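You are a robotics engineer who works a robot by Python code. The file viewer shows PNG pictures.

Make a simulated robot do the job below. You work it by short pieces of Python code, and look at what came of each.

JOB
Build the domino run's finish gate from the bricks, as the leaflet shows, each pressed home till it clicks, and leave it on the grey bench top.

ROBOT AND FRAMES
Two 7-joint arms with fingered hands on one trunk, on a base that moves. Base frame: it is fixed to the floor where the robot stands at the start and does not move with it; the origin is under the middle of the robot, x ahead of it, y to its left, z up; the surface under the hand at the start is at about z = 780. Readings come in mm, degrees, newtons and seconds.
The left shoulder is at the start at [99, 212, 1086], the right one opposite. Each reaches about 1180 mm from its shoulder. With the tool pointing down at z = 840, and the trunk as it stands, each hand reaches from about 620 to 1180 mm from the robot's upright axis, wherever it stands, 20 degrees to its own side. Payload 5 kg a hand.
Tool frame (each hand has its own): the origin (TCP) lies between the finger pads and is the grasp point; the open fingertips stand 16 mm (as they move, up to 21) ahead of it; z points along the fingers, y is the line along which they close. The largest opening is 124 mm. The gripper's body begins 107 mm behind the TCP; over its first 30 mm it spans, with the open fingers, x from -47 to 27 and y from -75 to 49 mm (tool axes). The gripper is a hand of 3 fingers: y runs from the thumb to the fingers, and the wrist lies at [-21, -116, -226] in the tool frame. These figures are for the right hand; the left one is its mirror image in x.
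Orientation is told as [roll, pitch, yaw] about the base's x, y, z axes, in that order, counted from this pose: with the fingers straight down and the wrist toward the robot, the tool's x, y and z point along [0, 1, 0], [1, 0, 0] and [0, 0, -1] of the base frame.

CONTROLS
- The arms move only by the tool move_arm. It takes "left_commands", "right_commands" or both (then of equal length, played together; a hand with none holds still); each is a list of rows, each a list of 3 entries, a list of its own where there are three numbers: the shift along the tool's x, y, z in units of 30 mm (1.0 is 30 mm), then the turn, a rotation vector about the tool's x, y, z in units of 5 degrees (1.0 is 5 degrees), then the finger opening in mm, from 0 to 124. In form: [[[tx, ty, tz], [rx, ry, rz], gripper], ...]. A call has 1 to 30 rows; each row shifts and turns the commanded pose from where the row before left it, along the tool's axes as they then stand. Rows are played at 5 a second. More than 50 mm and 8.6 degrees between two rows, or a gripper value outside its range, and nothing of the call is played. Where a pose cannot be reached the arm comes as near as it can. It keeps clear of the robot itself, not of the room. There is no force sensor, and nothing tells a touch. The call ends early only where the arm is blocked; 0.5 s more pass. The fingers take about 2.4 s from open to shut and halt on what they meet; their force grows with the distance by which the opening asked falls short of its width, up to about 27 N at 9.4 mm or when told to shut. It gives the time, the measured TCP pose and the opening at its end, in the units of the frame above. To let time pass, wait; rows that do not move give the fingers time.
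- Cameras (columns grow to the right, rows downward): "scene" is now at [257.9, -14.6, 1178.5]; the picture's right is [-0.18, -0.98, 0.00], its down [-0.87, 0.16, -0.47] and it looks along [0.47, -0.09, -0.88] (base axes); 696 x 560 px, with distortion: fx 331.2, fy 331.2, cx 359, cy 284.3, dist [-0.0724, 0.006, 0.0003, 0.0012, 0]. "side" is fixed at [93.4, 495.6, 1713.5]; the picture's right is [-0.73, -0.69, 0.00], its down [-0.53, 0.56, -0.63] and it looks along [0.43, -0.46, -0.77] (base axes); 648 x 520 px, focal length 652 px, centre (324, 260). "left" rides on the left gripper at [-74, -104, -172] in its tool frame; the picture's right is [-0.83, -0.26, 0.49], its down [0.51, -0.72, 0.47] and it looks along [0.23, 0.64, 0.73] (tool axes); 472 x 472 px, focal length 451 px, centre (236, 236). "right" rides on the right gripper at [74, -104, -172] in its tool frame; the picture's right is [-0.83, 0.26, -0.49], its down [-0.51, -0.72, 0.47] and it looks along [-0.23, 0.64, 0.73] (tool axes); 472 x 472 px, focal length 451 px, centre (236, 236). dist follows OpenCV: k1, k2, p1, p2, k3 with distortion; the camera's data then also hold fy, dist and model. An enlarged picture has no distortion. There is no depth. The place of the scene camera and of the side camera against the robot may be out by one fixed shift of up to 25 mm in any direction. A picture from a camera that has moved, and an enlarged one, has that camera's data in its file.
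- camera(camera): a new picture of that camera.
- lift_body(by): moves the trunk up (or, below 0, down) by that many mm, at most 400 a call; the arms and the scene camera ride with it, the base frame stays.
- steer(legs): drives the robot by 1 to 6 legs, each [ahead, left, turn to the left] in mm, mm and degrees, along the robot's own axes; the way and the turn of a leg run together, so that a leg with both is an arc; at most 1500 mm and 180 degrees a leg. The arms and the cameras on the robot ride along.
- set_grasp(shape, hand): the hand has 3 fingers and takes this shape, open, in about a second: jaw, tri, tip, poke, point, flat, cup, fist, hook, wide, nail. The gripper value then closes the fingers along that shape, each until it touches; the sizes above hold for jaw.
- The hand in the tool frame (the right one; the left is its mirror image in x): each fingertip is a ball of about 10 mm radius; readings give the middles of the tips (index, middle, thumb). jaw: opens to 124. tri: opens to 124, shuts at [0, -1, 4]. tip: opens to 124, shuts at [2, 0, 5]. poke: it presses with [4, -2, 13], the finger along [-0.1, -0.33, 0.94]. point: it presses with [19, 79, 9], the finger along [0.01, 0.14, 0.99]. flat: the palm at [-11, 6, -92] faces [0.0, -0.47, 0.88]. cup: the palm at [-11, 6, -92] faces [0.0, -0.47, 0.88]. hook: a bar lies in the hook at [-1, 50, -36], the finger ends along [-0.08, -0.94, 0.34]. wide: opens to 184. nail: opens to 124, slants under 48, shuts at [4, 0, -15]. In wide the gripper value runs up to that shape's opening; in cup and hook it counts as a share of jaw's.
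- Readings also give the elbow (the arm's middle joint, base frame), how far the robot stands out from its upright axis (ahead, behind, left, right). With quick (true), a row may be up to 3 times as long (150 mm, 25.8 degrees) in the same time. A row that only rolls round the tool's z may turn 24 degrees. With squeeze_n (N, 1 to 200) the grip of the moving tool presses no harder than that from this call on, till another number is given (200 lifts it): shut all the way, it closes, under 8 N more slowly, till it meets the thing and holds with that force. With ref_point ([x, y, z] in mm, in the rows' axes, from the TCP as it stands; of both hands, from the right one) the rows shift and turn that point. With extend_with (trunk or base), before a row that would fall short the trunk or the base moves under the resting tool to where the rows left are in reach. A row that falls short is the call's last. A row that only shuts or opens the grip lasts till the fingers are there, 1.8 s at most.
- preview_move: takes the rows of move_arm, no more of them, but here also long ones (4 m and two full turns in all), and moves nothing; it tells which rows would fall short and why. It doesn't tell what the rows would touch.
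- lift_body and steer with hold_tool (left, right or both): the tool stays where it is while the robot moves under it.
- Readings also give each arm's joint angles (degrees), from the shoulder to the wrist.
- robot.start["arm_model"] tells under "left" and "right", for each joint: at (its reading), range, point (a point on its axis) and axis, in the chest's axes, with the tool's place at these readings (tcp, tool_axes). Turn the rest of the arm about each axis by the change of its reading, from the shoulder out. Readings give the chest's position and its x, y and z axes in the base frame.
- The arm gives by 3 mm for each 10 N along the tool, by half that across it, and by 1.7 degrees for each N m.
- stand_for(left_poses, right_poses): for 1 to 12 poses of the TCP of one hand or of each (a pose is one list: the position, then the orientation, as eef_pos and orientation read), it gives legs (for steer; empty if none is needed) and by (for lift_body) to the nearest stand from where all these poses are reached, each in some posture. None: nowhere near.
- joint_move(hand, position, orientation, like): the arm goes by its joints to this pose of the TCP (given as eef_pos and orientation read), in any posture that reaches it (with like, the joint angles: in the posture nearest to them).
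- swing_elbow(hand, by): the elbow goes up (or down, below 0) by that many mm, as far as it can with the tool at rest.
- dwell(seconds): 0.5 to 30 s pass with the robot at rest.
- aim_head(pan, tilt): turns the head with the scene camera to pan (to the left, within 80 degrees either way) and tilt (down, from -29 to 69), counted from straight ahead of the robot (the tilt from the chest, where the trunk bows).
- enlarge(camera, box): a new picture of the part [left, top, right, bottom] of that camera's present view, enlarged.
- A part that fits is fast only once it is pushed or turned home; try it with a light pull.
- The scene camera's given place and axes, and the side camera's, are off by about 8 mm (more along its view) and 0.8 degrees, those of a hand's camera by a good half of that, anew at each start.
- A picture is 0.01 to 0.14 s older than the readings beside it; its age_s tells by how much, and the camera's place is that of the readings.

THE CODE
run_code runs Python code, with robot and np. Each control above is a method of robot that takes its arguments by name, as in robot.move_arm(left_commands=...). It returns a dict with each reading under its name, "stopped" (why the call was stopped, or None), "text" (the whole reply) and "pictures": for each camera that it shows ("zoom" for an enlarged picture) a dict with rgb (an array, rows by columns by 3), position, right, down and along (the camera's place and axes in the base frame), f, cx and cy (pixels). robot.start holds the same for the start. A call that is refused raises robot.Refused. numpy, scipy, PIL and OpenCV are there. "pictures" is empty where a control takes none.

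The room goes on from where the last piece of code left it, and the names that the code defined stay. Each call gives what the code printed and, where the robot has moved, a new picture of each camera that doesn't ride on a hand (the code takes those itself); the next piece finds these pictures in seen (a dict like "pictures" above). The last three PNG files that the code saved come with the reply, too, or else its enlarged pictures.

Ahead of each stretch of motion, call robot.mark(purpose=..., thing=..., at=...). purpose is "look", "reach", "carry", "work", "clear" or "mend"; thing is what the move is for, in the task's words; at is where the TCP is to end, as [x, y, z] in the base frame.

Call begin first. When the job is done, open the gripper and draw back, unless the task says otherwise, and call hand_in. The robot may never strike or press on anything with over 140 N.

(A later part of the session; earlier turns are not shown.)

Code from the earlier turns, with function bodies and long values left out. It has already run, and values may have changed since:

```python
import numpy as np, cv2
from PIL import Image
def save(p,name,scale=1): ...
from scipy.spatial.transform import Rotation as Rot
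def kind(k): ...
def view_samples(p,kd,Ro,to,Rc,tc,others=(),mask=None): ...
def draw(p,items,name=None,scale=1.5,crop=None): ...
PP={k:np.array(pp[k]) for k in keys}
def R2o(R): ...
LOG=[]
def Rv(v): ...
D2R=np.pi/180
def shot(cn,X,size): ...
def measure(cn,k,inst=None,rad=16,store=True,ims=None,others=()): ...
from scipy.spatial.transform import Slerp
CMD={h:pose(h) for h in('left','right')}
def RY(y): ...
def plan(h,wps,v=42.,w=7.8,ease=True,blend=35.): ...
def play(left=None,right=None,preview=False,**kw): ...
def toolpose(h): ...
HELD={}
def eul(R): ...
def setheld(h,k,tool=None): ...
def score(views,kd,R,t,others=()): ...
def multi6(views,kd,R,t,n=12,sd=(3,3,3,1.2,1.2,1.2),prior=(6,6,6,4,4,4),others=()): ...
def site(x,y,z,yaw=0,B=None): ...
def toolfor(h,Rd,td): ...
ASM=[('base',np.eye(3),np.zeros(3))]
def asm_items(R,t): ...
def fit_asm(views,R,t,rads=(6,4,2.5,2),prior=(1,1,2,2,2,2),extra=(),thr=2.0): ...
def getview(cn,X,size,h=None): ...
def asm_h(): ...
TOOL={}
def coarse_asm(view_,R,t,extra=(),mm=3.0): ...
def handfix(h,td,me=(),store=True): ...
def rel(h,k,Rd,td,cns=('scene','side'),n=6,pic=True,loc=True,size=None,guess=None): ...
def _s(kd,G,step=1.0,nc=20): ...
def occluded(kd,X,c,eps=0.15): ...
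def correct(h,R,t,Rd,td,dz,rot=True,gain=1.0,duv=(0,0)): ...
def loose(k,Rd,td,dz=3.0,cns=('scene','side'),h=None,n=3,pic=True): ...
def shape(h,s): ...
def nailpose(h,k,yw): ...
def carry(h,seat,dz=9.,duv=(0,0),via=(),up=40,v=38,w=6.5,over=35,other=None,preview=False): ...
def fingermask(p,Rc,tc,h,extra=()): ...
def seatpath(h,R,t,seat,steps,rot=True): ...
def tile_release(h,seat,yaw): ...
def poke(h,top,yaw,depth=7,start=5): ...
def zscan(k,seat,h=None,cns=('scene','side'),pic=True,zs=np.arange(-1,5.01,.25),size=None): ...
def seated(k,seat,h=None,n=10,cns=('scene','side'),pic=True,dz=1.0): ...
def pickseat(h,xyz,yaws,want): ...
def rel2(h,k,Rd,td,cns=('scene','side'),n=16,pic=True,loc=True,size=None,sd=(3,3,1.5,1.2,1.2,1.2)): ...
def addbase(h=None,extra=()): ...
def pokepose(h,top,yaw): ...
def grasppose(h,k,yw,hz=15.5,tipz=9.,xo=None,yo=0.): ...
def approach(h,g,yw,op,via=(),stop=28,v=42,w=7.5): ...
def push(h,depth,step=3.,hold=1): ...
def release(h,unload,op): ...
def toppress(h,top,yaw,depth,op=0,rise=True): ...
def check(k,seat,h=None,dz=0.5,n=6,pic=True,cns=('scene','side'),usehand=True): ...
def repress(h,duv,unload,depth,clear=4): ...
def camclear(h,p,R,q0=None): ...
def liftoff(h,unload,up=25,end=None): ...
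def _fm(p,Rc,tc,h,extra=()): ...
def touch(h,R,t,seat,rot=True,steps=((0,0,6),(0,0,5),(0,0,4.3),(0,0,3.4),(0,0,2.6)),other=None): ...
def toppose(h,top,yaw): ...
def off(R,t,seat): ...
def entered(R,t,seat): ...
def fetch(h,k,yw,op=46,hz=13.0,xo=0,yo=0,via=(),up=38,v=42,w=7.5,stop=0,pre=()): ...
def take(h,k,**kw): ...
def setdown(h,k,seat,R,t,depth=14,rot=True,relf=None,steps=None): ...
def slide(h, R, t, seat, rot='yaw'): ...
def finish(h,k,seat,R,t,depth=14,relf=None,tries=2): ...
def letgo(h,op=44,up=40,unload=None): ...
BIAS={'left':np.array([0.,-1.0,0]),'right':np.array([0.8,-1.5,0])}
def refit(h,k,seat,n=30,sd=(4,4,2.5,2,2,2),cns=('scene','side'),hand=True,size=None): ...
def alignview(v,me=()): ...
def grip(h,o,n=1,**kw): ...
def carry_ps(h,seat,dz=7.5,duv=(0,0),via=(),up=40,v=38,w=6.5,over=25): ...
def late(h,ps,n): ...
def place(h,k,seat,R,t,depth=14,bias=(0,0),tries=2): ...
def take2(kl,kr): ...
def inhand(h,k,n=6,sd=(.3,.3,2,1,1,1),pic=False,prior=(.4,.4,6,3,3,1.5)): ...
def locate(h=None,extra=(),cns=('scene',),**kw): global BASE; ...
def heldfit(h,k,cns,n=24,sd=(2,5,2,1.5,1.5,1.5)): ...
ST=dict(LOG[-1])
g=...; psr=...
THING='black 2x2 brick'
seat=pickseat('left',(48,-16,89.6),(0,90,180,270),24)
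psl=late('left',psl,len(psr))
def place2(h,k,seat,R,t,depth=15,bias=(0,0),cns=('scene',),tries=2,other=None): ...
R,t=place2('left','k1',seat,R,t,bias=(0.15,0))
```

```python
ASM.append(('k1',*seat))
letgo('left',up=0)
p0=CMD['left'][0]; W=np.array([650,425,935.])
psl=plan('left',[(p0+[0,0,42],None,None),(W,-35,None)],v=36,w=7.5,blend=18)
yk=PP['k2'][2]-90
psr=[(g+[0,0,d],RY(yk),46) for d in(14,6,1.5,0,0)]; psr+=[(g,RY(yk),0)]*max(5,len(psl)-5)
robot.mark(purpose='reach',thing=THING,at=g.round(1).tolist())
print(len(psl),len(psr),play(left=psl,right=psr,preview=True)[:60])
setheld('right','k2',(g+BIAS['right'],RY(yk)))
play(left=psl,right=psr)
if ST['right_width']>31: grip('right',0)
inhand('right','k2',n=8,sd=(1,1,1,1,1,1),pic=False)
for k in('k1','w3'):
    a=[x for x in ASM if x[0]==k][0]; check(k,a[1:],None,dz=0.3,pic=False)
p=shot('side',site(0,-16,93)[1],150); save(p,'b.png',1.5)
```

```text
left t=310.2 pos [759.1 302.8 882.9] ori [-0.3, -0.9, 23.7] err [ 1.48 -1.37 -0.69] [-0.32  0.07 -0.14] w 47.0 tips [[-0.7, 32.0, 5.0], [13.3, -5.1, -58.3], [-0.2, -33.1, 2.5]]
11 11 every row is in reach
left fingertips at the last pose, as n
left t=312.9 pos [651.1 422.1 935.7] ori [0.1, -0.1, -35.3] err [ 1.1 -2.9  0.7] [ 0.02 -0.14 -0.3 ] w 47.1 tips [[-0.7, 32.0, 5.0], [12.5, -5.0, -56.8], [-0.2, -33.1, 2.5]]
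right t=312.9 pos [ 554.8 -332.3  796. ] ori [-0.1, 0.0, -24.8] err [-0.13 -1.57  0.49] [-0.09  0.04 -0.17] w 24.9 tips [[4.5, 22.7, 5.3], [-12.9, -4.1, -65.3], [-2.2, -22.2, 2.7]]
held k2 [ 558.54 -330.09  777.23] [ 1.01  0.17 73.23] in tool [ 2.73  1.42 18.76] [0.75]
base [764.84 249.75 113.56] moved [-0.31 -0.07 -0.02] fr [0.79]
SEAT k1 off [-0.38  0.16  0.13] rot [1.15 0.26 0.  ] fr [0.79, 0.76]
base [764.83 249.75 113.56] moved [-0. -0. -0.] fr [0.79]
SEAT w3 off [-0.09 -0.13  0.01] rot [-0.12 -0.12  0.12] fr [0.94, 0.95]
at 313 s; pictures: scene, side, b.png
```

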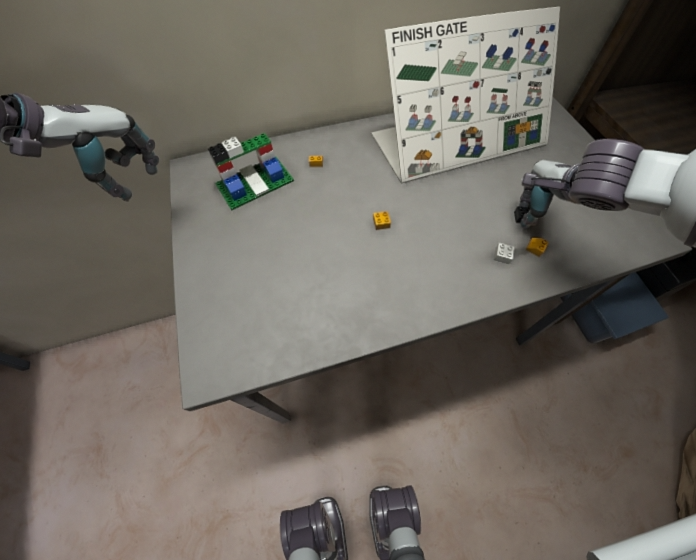

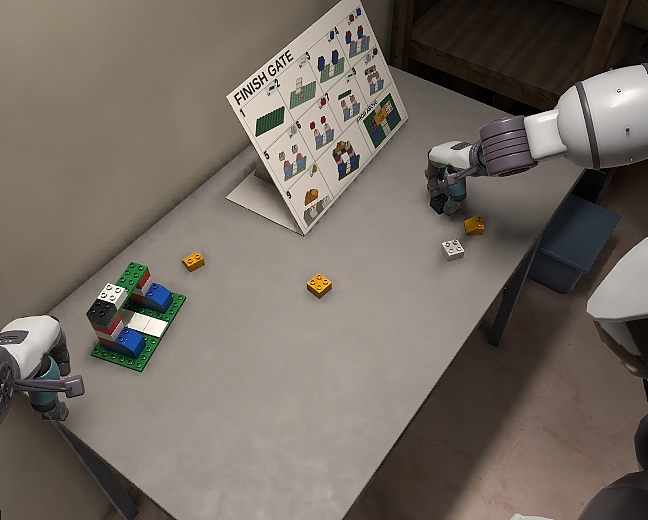

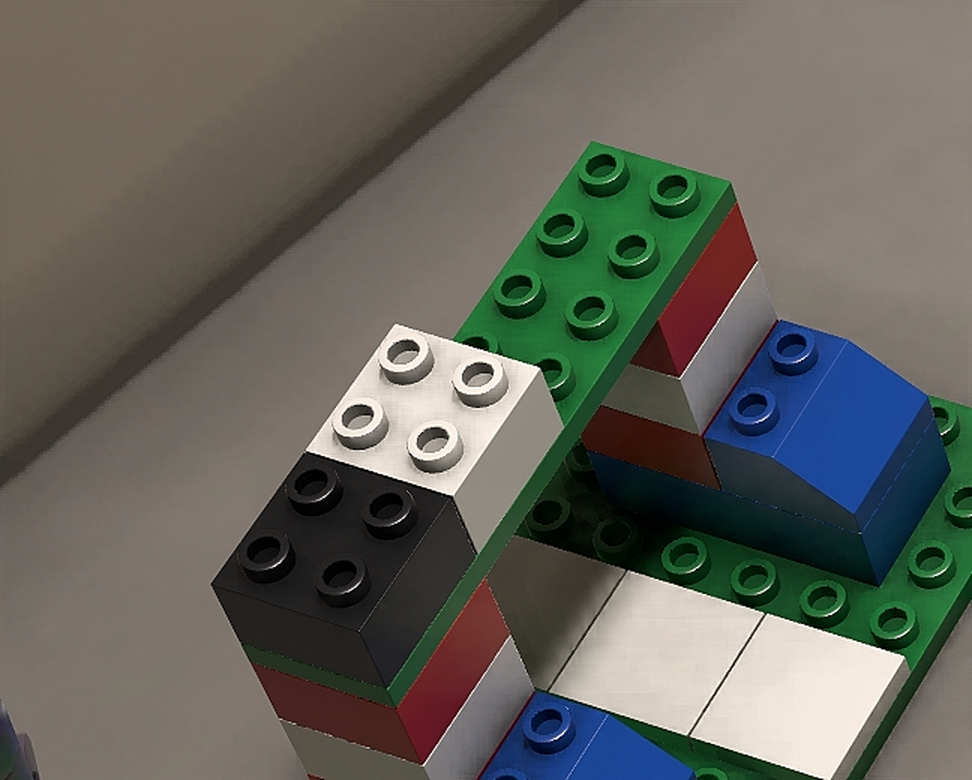

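```python
seat=pickseat('right',(-16,-16,89.6),(0,90,180,270),20)
psr=carry_ps('right',seat,dz=8.5,duv=(-5,0),via=[(np.array([585,-110,890.]),None,None),(np.array([690,110,928.]),5,None)])
print(len(psr),psr[-1][0],R2o(psr[-1][1]),play(right=psr,preview=True)[:60])
play(right=psr)
R,t=rel('right','k2',*seat,n=16)
```

```text
24 [786.44 234.86 895.36] [ 0.04 -0.8  15.5 ] every row is in reach
right fingertips at the last pose, as 
right t=318.0 pos [787.9 233.5 900.2] ori [0.5, -0.7, 15.5] err [ 1.46 -1.36  4.84] [0.41 0.22 0.  ] w 24.8 tips [[4.5, 22.7, 5.3], [-12.6, -3.1, -71.3], [2.9, -22.2, 3.5]]
base [764.64 250.38 113.57] moved [-0.2   0.62  0.01] fr [0.76]
handcam fr [0.74] tool [787.63 232.9  899.99] [ 0.33 -0.74 15.73] vs cmd [ 1.18 -1.96  4.64] [0.26 0.14 0.23] corr [ 0.11 -1.45  0.78]
OFF (u,v,z) [-3.5  -0.72 12.94] rot [-6.3  -9.59  2.66] in tool [ 5.91  1.58 18.99] fr [0.21, 0.35, 0.3] sd [0.25 0.11 0.23]
at 318 s; pictures: scene, side, a.png
```

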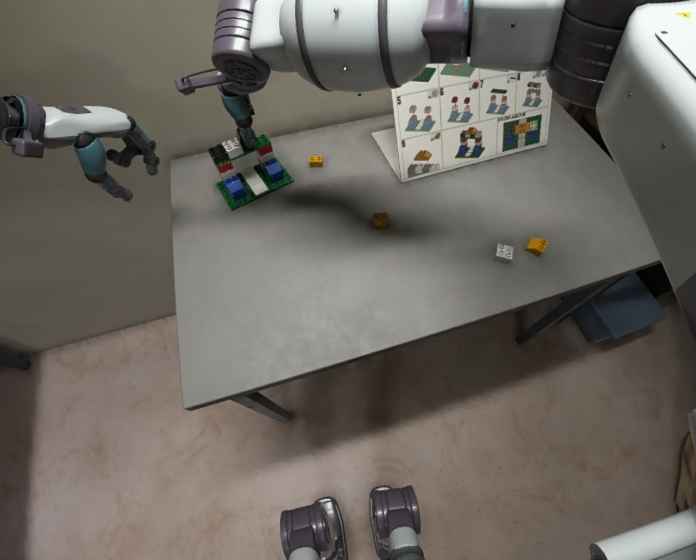

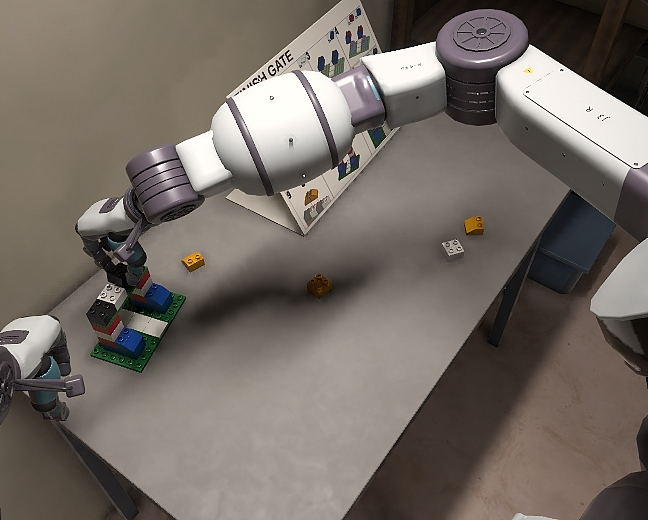

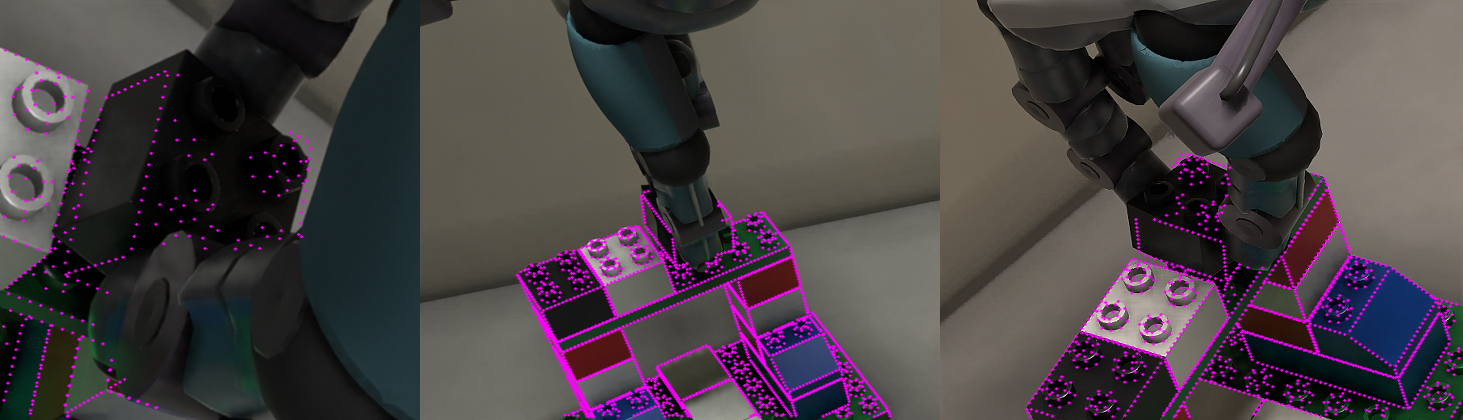

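```python
c=site(-16,-16,108)[1]
ims=[]
for cn in('right','side','scene'):
    p=shot(cn,c,70); im=(255*(p['rgb']/255.)**.5).astype(np.uint8); im=cv2.resize(im,(640,640*im.shape[0]//im.shape[1]),interpolation=cv2.INTER_CUBIC); ims.append(im[:510])
Image.fromarray(np.hstack(ims)).save('b.png')
```

```text
at 318 s; pictures: b.png
```

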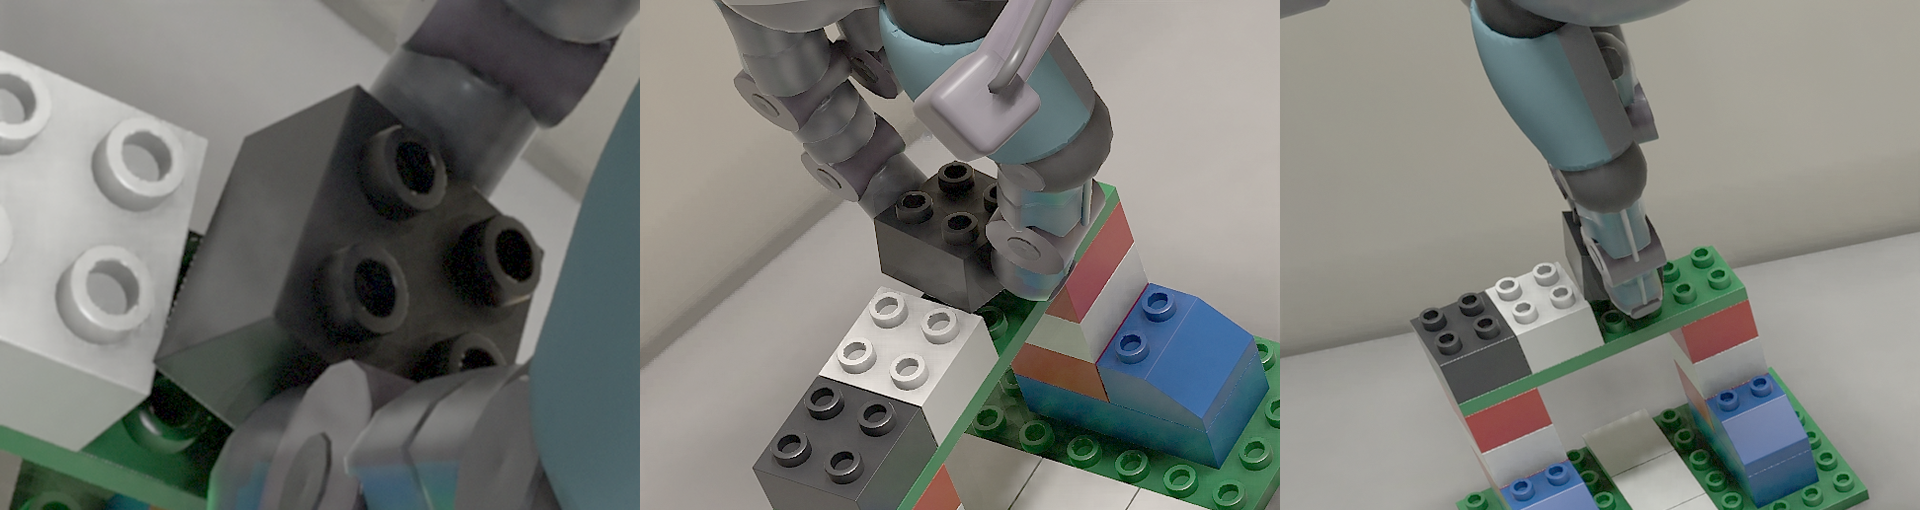

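```python
def bright(v,gam=.5):
    p,Rc,tc=v; q={k:x for k,x in p.items() if k in('position','right','down','along','f','cx','cy','mask','fy','dist','model','age_s')}
    q['rgb']=(255*(p['rgb']/255.)**gam).astype(np.uint8); return q,Rc,tc
p=shot('right',c,70); print(p.keys())
```

```text
dict_keys(['position', 'right', 'down', 'along', 'f', 'cx', 'cy', 'age_s', 'rgb'])
at 318 s; pictures: 1223_zoom.png
```

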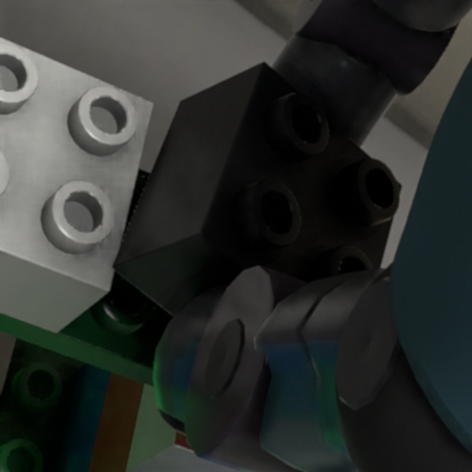

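```python
def widefit(h,k,seat,inits,cns=('scene','side'),size=70,n=3,gam=.55):
    kd=kind(k); RB_,tB=site(0,0,0); items=asm_items(RB_,tB); tp,tR=toolpose(h); R,t=tR@HELD[h][0],tp+tR@HELD[h][1]
    dR,dt,w=handfix(h,seat[1],[(kd,R,t)]); tp,tR=TOOL[h]; c=tp-[0,0,7]
    p,Rc,tc=getview(h,c,size,h); V=[bright((p,dR@Rc,dR@tc+dt),gam)]+[bright(getview(cn,c,size,h),gam) for cn in cns]
    res=[]
    for rot,d in inits:
        R0=RB_@Rv(np.array(rot)*D2R)@seat[0]; t0=tB+RB_@(seat[1]+d)
        R1,t1,info=multi6(V,kd,R0,t0,n=n,others=items,sd=(2,2,2,1.2,1.2,1.2),prior=(10,10,10,5,5,5)); res.append((info['s'].sum(),R1,t1))
    res.sort(key=lambda x:-x[0]); R,t,info=multi6(V,kd,res[0][1],res[0][2],n=8,others=items,sd=(1,1,1,.5,.5,.5))
    HELD[h]=(tR.T@R,tR.T@(t-tp)); e,er=off(R,t,seat); print('OFF',e,'rot',er,'in tool',HELD[h][1],info)
    ims=[]
    for p,Rc,tc in V:
        s=380/(p['f']/np.linalg.norm(t-tc)*55); ims.append(draw(p,[view_samples(p,kd,R,t,Rc,tc,items)[1][::2]],scale=s*1.3,crop=500))
    Image.fromarray(np.hstack(ims)).save('a.png'); return R,t
inits=[((a,b,y),np.array([du,0,dz])) for a in(0,) for b in(-12,-18,-24) for y in(-8,-2) for du in(-1,-3.5) for dz in(13,15.5)]
R,t=widefit('right','k2',seat,inits)
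```

```text
handcam fr [0.75] tool [787.64 232.9  899.97] [ 0.33 -0.73 15.73] vs cmd [ 1.2  -1.95  4.61] [0.25 0.14 0.23] corr [ 0.12 -1.44  0.76]
OFF [-0.64 -0.19 15.05] rot [  1.46 -14.39  -9.38] in tool [ 8.68  0.68 16.86] {'sd': array([0.15, 0.19, 0.12, 0.13, 0.05, 0.14]), 'fr': [0.57, 0.74, 0.84], 's': array([4.74, 5.3 , 5.34])}
at 318 s; pictures: a.png
```

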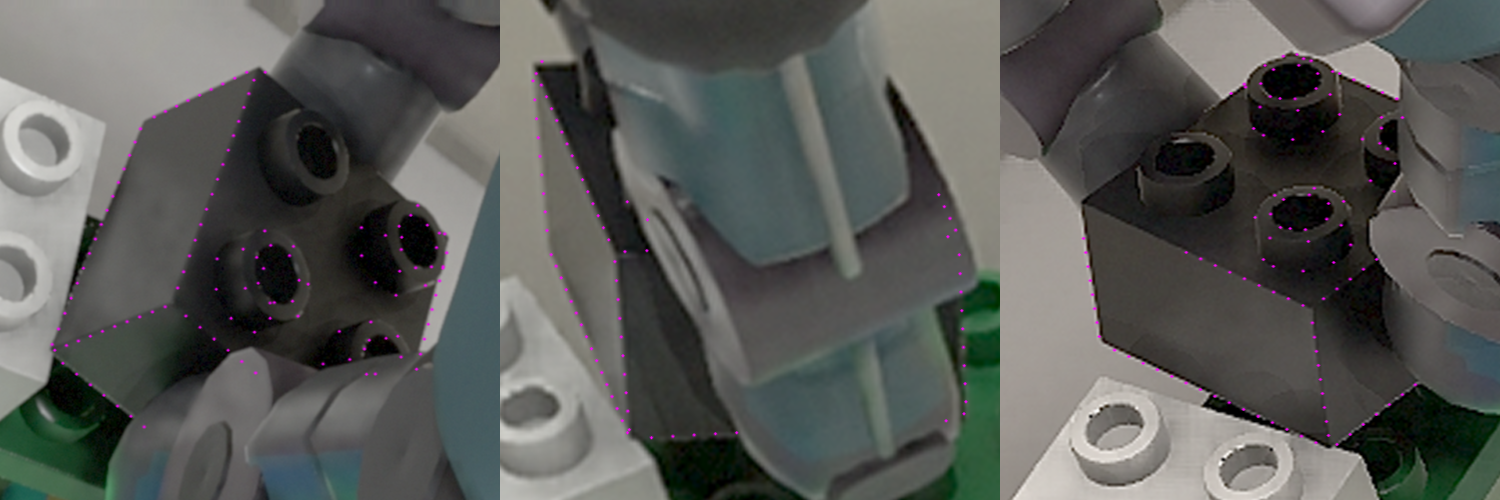

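```python
h='right'; p0,R0c=CMD[h]; RB_,tB=site(0,0,0)
p1,R1=toolfor(h,RB_@seat[0],tB+RB_@(seat[1]+[-4,0,21])); p1=p1-np.array([1.2,-1.9,0.3])
first=(p0+[0,0,7.5]+RB_@np.array([-1.5,0,0]),R0c,0)
CMD0=CMD[h]; CMD[h]=first[:2]
ps=[first]+plan(h,[(p1,R1,None)],v=10,w=6); CMD[h]=CMD0
print(len(ps),p0,p1,R2o(R1),play(right=ps,preview=True)[:300])
```

```text
6 [786.44 234.86 895.36] [786.52 235.71 907.21] [-13.96  -2.92  25.62] every row is in reach
right fingertips at the last pose, as now bent (base frame): [[806.0, 248.0, 904.0], [779.0, 236.0, 980.0], [766.0, 228.0, 904.0]]
at 318 s; pictures: scene, side
```

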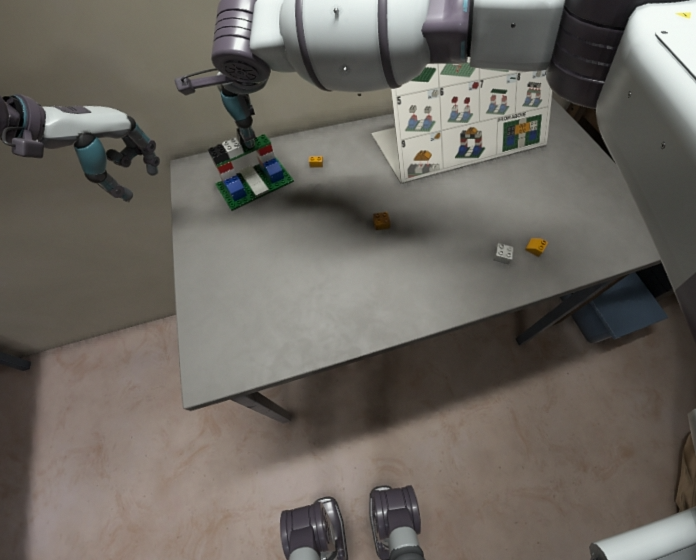

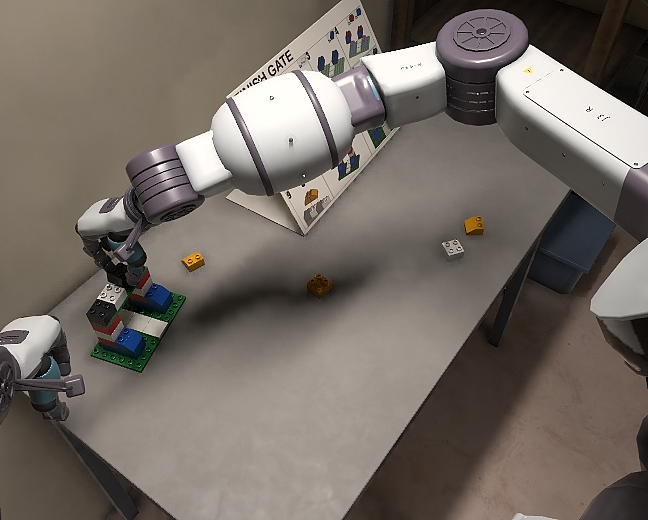

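```python
robot.mark(purpose='mend',thing=THING,at=p1.round(1).tolist())
play(right=ps)
locate('right',[])
inits=[((0,b,y),np.array([-4,0,21.])) for b in(-4,0,4,8) for y in(-3,0,3)]
R,t=widefit('right','k2',seat,inits,n=2)
```

```text
right t=319.7 pos [787.9 233.8 909. ] ori [-14.1, -2.7, 25.8] err [ 1.38 -1.91  1.79] [-0.22  0.14  0.17] w 25.1 tips [[4.5, 22.7, 5.3], [-12.6, -3.1, -71.3], [2.9, -22.2, 3.5]]
base [764.66 250.3  113.56] moved [ 0.02 -0.08 -0.  ] fr [0.77]
handcam fr [0.68] tool [788.04 233.31 908.47] [-14.17  -2.82  25.67] vs cmd [ 1.52 -2.4   1.25] [-0.23  0.    0.03] corr [-0.2   0.06  1.04]
OFF [-7.29 -0.8  20.84] rot [-1.59 10.98  0.45] in tool [ 6.3   1.26 18.62] {'sd': array([0.16, 0.19, 0.12, 0.18, 0.05, 0.15]), 'fr': [0.69, 0.55, 0.41], 's': array([4.64, 4.47, 2.92])}
at 320 s; pictures: scene, side, a.png
```

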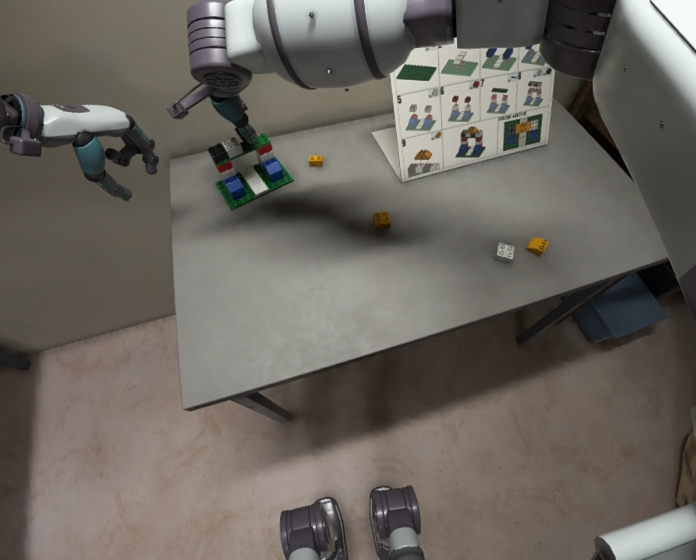

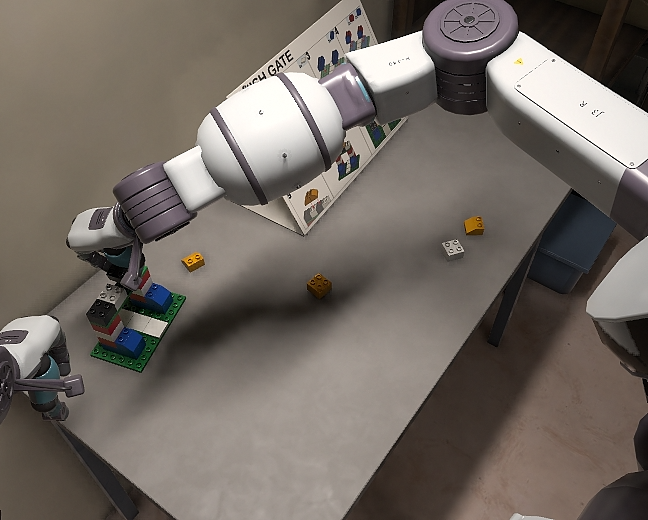

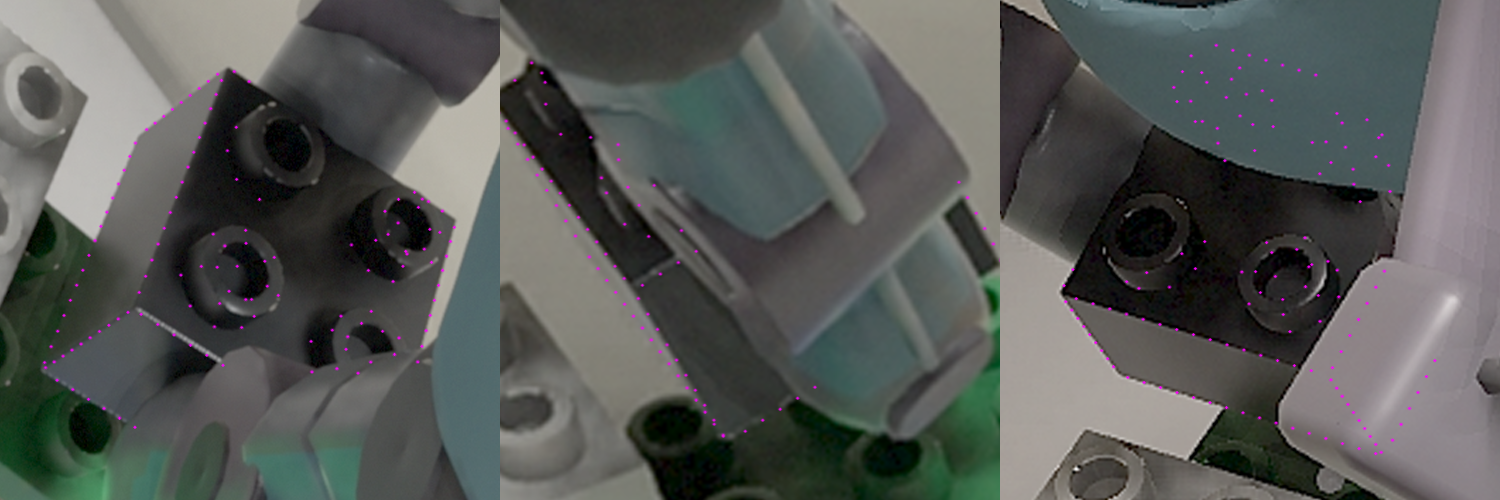

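```python
R,t=widefit('right','k2',seat,[((-1.5,b,0.5),np.array([-7.5,-.8,21.])) for b in(11,13,15)],n=3,cns=('scene',))
p1,R1=correct('right',R,t,*seat,21,duv=(-4.5,0)); p2,_=correct('right',R,t,*seat,9,duv=(-3.5,0))
ps=plan('right',[(p1,R1,None)],v=10,w=6.5,ease=False)+[(p1+(p2-p1)*a,R1,0) for a in(.35,.7,.93,1)]
print(R2o(R1),len(ps))
robot.mark(purpose='mend',thing=THING,at=p2.round(1).tolist())
play(right=ps)
locate('right',[])
R,t=widefit('right','k2',seat,[((0,b,y),np.array([-3.5,0,9.])) for b in(-2,2) for y in(-2,2)],n=3)
```

```text
handcam fr [0.69] tool [788.07 233.31 908.45] [-14.17  -2.81  25.66] vs cmd [ 1.55 -2.4   1.23] [-0.23  0.01  0.03] corr [-0.17  0.07  1.03]
OFF [-7.24 -0.77 20.91] rot [-1.64 10.9   0.45] in tool [ 6.34  1.2  18.51] {'sd': array([0.17, 0.21, 0.13, 0.2 , 0.06, 0.16]), 'fr': [0.69, 0.6], 's': array([4.6 , 4.51])}
[-3.01 -1.59 24.74] 6
right t=321.3 pos [786.3 235.1 896.6] ori [-3.2, -1.5, 24.9] err [ 0.04 -0.6   1.92] [-0.21 -0.    0.15] w 25.1 tips [[2.1, 21.8, 5.1], [-12.6, -3.1, -71.3], [3.3, -22.2, 3.1]]
base [764.55 250.37 113.57] moved [-0.11  0.07  0.01] fr [0.77]
handcam fr [0.7] tool [787.04 234.04 895.9 ] [-3.35 -1.68 24.91] vs cmd [ 0.79 -1.66  1.22] [-0.27 -0.22  0.16] corr [-0.66 -0.14 -0.18]
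OFF [-4.12  1.15 10.39] rot [-0.45  1.26 -3.53] in tool [ 4.83  0.34 17.16] {'sd': array([0.16, 0.23, 0.12, 0.16, 0.05, 0.17]), 'fr': [0.55, 0.63, 0.81], 's': array([4.52, 4.93, 5.29])}
at 321 s; pictures: scene, side, a.png
```

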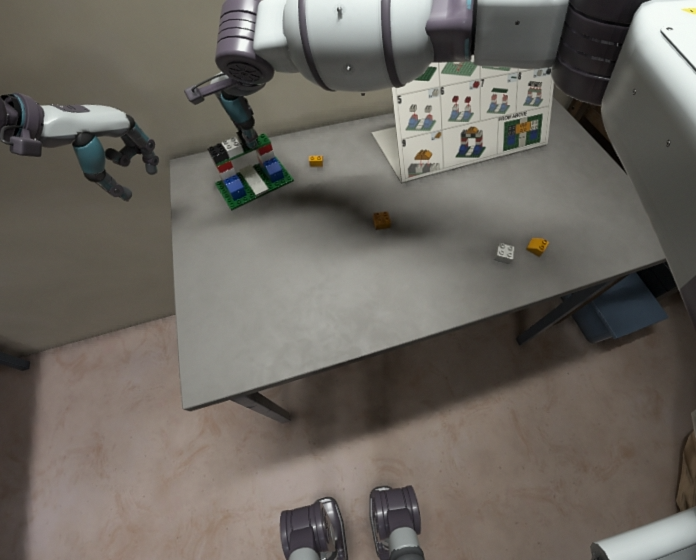

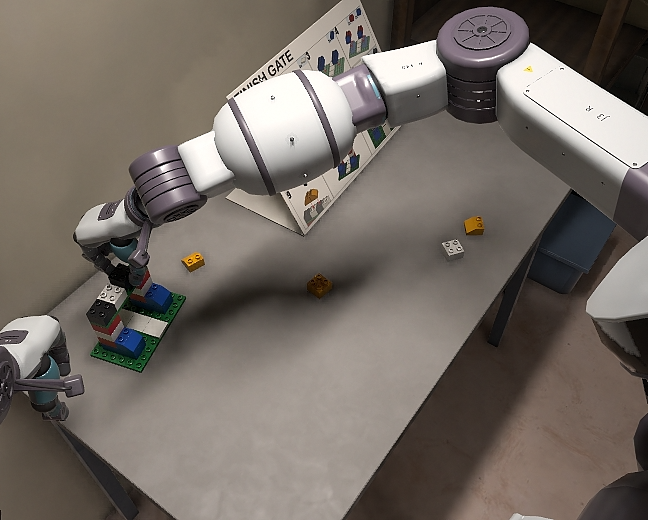

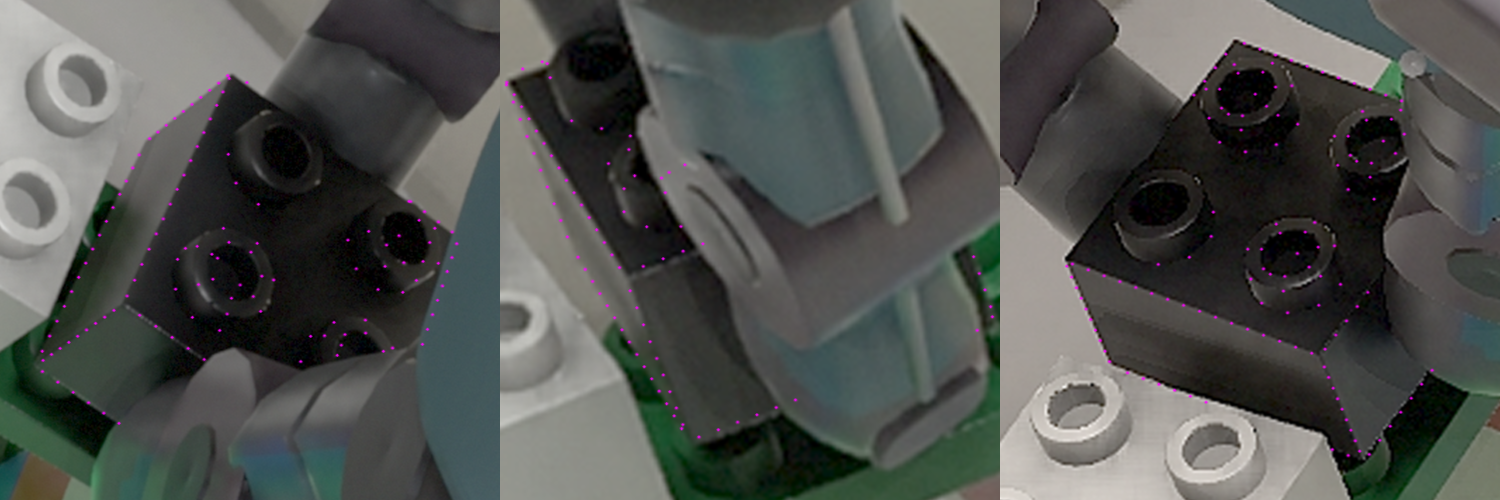

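```python
touch('right',R,t,seat,steps=[(-1.5,0,8.5),(-0.2,0,6.8),(0,0,5.4),(0,0,4.4),(0,0,3.4),(0,0,2.6)])
locate('right',[])
R,t=widefit('right','k2',seat,[((0,0,y),np.array([0,0,z])) for z in(3.5,4.2) for y in(-1.5,1.5)],n=3)
```

```text
right t=322.5 pos [786.8 238.7 890.4] ori [-1.8, -1.1, 28.1] err [ 0.62 -1.01  3.6 ] [-0.11  0.05 -0.14] w 25.0 tips [[1.3, 22.9, 5.1], [-12.6, -3.1, -71.3], [2.1, -21.8, 3.0]]
base [764.59 250.3  113.56] moved [ 0.04 -0.07 -0.01] fr [0.76]
handcam fr [0.71] tool [787.57 237.69 890.04] [-2.03 -1.11 28.12] vs cmd [ 1.38 -2.02  3.24] [-0.31 -0.07 -0.13] corr [-0.64  0.21 -0.98]
OFF [-1.53 -0.38  4.69] rot [0.16 0.21 2.78] in tool [ 3.78  0.28 17.12] {'sd': array([0.21, 0.19, 0.13, 0.14, 0.08, 0.16]), 'fr': [0.67, 0.66, 0.89], 's': array([4.69, 4.85, 5.35])}
at 323 s; pictures: scene, side, a.png
```

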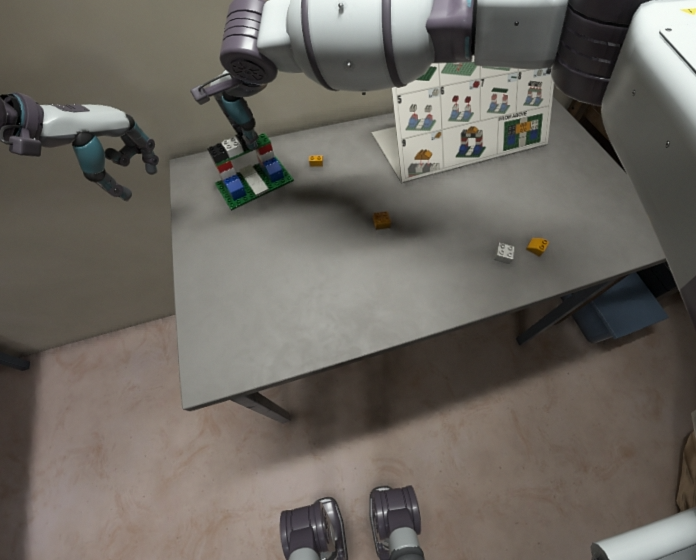

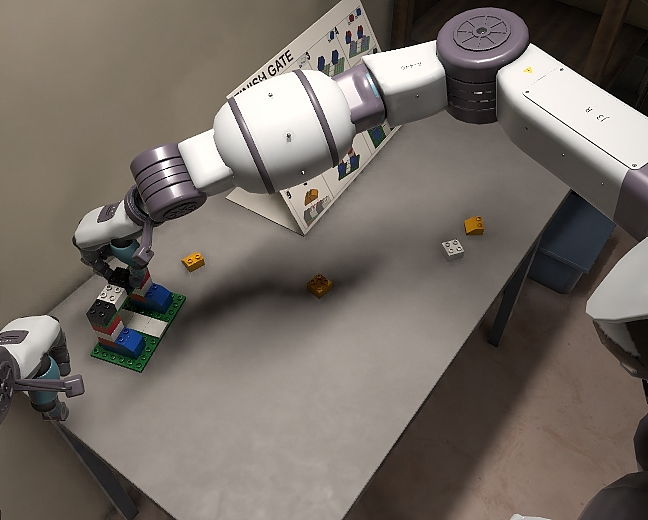

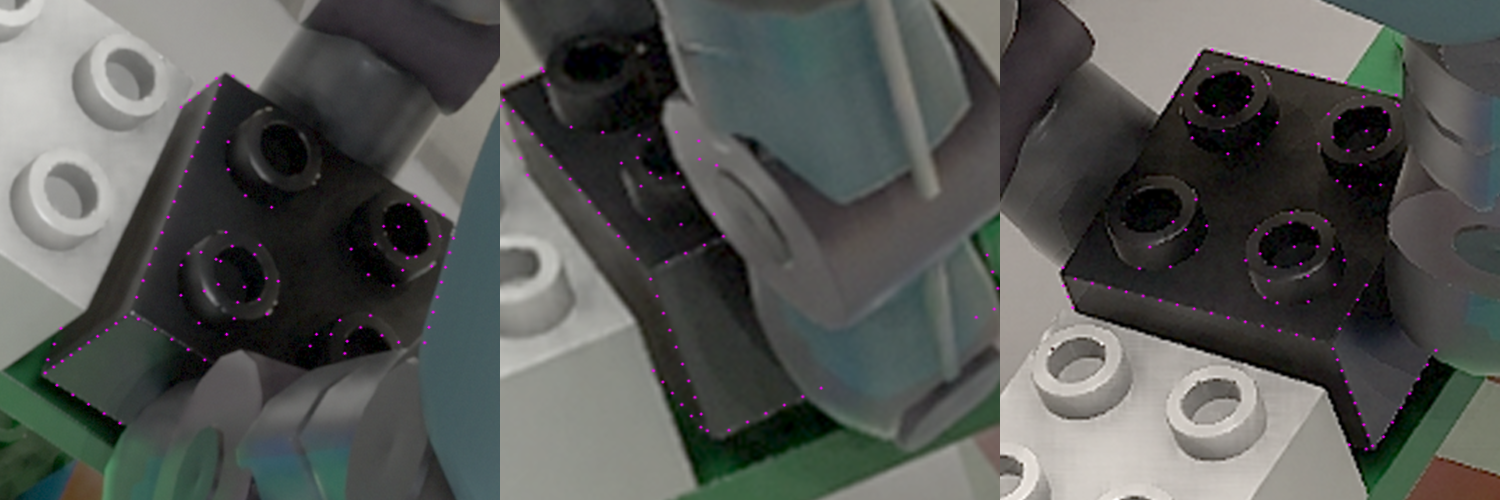

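```python
e,er=off(R,t,seat); z=e[2]
ps=seatpath('right',R,t,seat,[(-0.8,0,z+2.2),(0.3,0,z+2.0),(0.4,0,z+1.2),(0.3,0,z+0.2),(0.2,0,z-0.6)],rot='yaw')
robot.mark(purpose='carry',thing=THING,at=ps[-1][0].round(1).tolist()); play(right=ps)
locate('right',[])
R,t=widefit('right','k2',seat,[((0,0,y),np.array([0,0,z])) for z in(3.5,4.3) for y in(-1.,1.)],n=3)
```

```text
right t=323.6 pos [785.9 238.6 890.5] ori [-1.7, -1.3, 25.5] err [ 0.91 -2.51  4.3 ] [ 0.07 -0.08  0.04] w 25.0 tips [[5.6, 21.9, 4.8], [-12.6, -3.1, -71.3], [-1.1, -21.8, 2.8]]
base [763.08 251.14 114.56] moved [-1.51  0.84  1.  ] fr [0.79]
handcam fr [0.72] tool [786.88 238.59 889.73] [-1.99 -1.13 25.48] vs cmd [ 1.89 -2.52  3.52] [-0.27 -0.05  0.02] corr [ 0.33  0.47 -0.71]
OFF [-2.5  -0.38  4.81] rot [ 0.78 11.4   0.02] in tool [ 3.39 -0.33 16.7 ] {'sd': array([0.31, 0.24, 0.19, 0.18, 0.12, 0.2 ]), 'fr': [0.41, 0.51, 0.48], 's': array([3.19, 4.25, 3.78])}
at 324 s; pictures: scene, side, a.png
```

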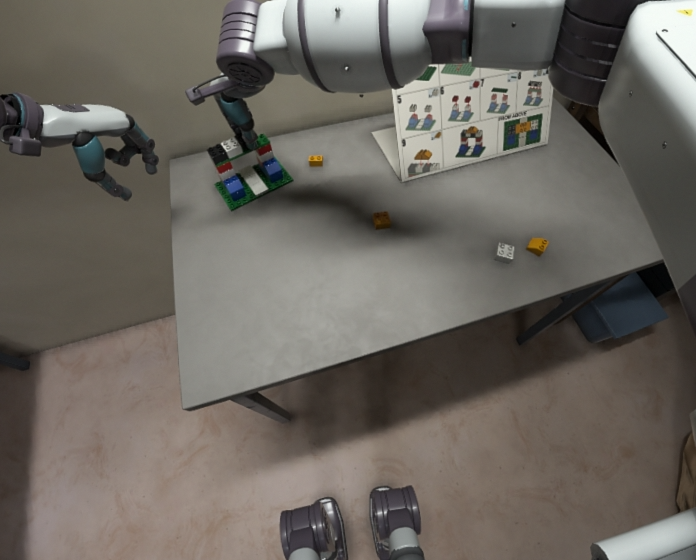

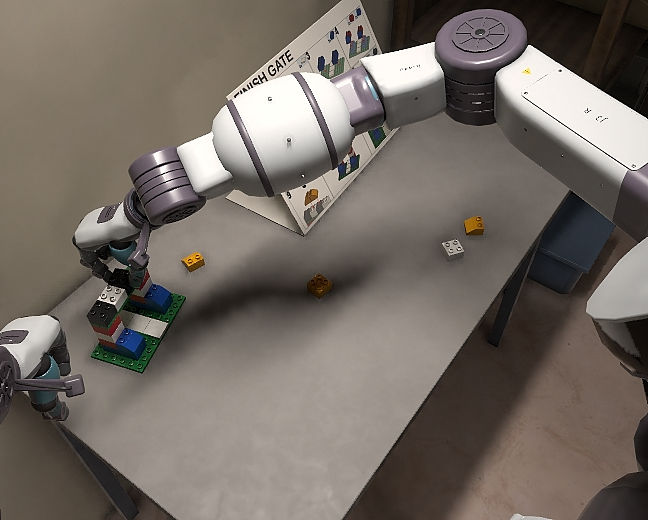

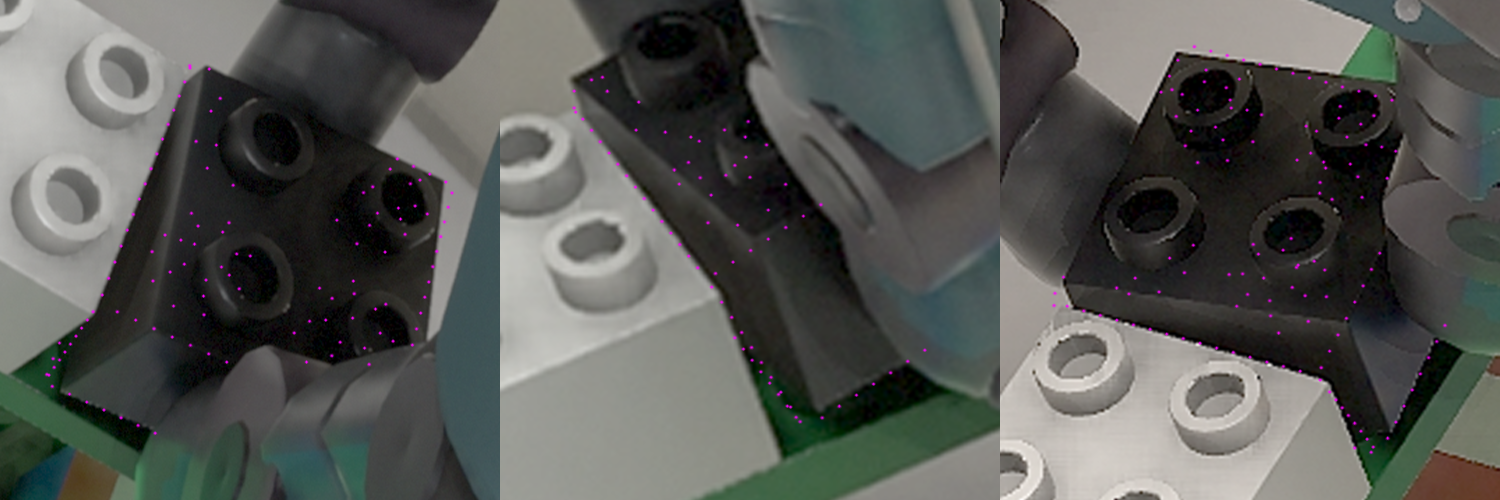

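```python
R,t=widefit('right','k2',seat,[((0,b,y),np.array([du,0,4.5])) for du in(-2,-3.5) for y in(6,9,12) for b in(0,3)],n=2)
for L in LOG[-14:]:
    print(L['time_s'],L['right_width'],L['right_fingertips'][0],L['right_fingertips'][2])
```

```text
handcam fr [0.72] tool [786.86 238.57 889.77] [-1.98 -1.14 25.49] vs cmd [ 1.86 -2.54  3.56] [-0.25 -0.05  0.03] corr [ 0.3   0.45 -0.68]
OFF [-1.52 -0.76  4.7 ] rot [ 0.85 -0.17  8.18] in tool [ 4.37  0.08 16.81] {'sd': array([0.23, 0.19, 0.15, 0.16, 0.1 , 0.19]), 'fr': [0.58, 0.66, 0.86], 's': array([4.85, 4.91, 5.28])}
296.6 25.4 [2.5, 21.0, 4.8] [1.3, -24.6, 3.0]
298.0 25.4 [2.5, 21.0, 4.8] [1.3, -24.6, 3.0]
299.5 25.6 [2.5, 21.0, 4.8] [0.6, -24.5, 2.9]
301.4 45.2 [-0.2, 31.8, 4.5] [0.4, -33.3, 4.4]
305.9 45.7 [-0.2, 31.8, 4.5] [-0.8, -34.0, 3.8]
307.1 45.7 [-0.2, 31.8, 4.5] [-0.8, -34.0, 3.8]
308.3 45.7 [-0.2, 31.8, 4.5] [-0.8, -34.0, 3.8]
310.2 45.7 [-0.2, 31.8, 4.5] [-0.8, -34.0, 3.8]
312.9 24.9 [4.5, 22.7, 5.3] [-2.2, -22.2, 2.7]
318.0 24.8 [4.5, 22.7, 5.3] [2.9, -22.2, 3.5]
319.7 25.1 [4.5, 22.7, 5.3] [2.9, -22.2, 3.5]
321.3 25.1 [2.1, 21.8, 5.1] [3.3, -22.2, 3.1]
322.5 25.0 [1.3, 22.9, 5.1] [2.1, -21.8, 3.0]
323.6 25.0 [5.6, 21.9, 4.8] [-1.1, -21.8, 2.8]
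at 324 s; pictures: a.png
```

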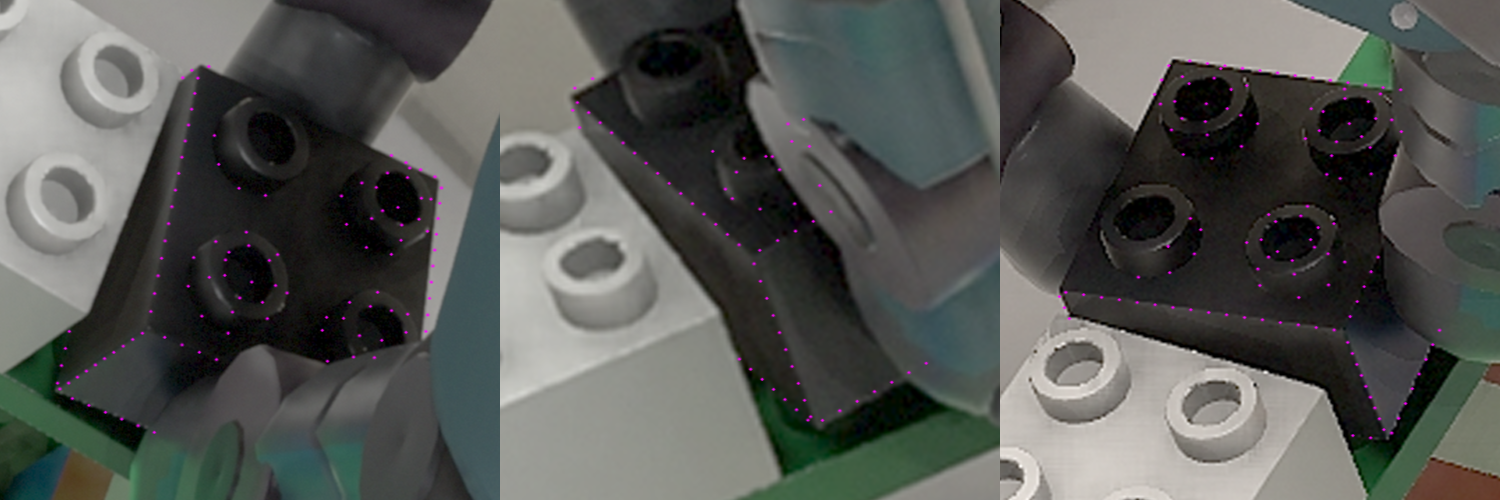

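```python
e,er=off(R,t,seat); z=e[2]
pa,Ra=correct('right',R,t,*seat,z+3.8,rot='yaw',duv=(-1.2,0))
p0,R0c=CMD['right']; Rh=Slerp([0,1],Rot.from_matrix([R0c,Ra]))
ps=[(p0+[0,0,2]+(pa-p0)*np.array([.2,.2,0]),Rh(.2).as_matrix(),0),(p0+(pa-p0)*np.array([.6,.6,.8]),Rh(.6).as_matrix(),0),(pa,Rh(.9).as_matrix(),0),(pa,Ra,0)]
robot.mark(purpose='mend',thing=THING,at=pa.round(1).tolist()); play(right=ps)
locate('right',[])
R,t=widefit('right','k2',seat,[((0,0,y),np.array([-1,0,5.5])) for y in(-9,-6,-3,0,3)],n=3)
```

```text
right t=324.6 pos [784.6 240.5 890.9] ori [-1.5, -1.2, 17.5] err [ 0.95 -0.44  0.9 ] [0.21 0.07 0.23] w 25.0 tips [[5.6, 21.9, 4.8], [-12.6, -3.1, -71.3], [0.4, -22.6, 2.7]]
base [762.99 251.4  114.77] moved [-0.09  0.26  0.21] fr [0.78]
handcam fr [0.72] tool [785.15 238.9  891.02] [-1.73 -1.21 17.58] vs cmd [ 1.51 -2.04  1.02] [-0.  -0.   0.3] corr [ 0.03 -0.55  0.47]
OFF [-0.39 -0.06  5.12] rot [ 0.88 -1.2   1.66] in tool [ 4.89  0.25 17.66] {'sd': array([0.23, 0.19, 0.15, 0.17, 0.1 , 0.19]), 'fr': [0.58, 0.69, 0.56], 's': array([5.04, 4.86, 4.35])}
at 325 s; pictures: scene, side, a.png
```

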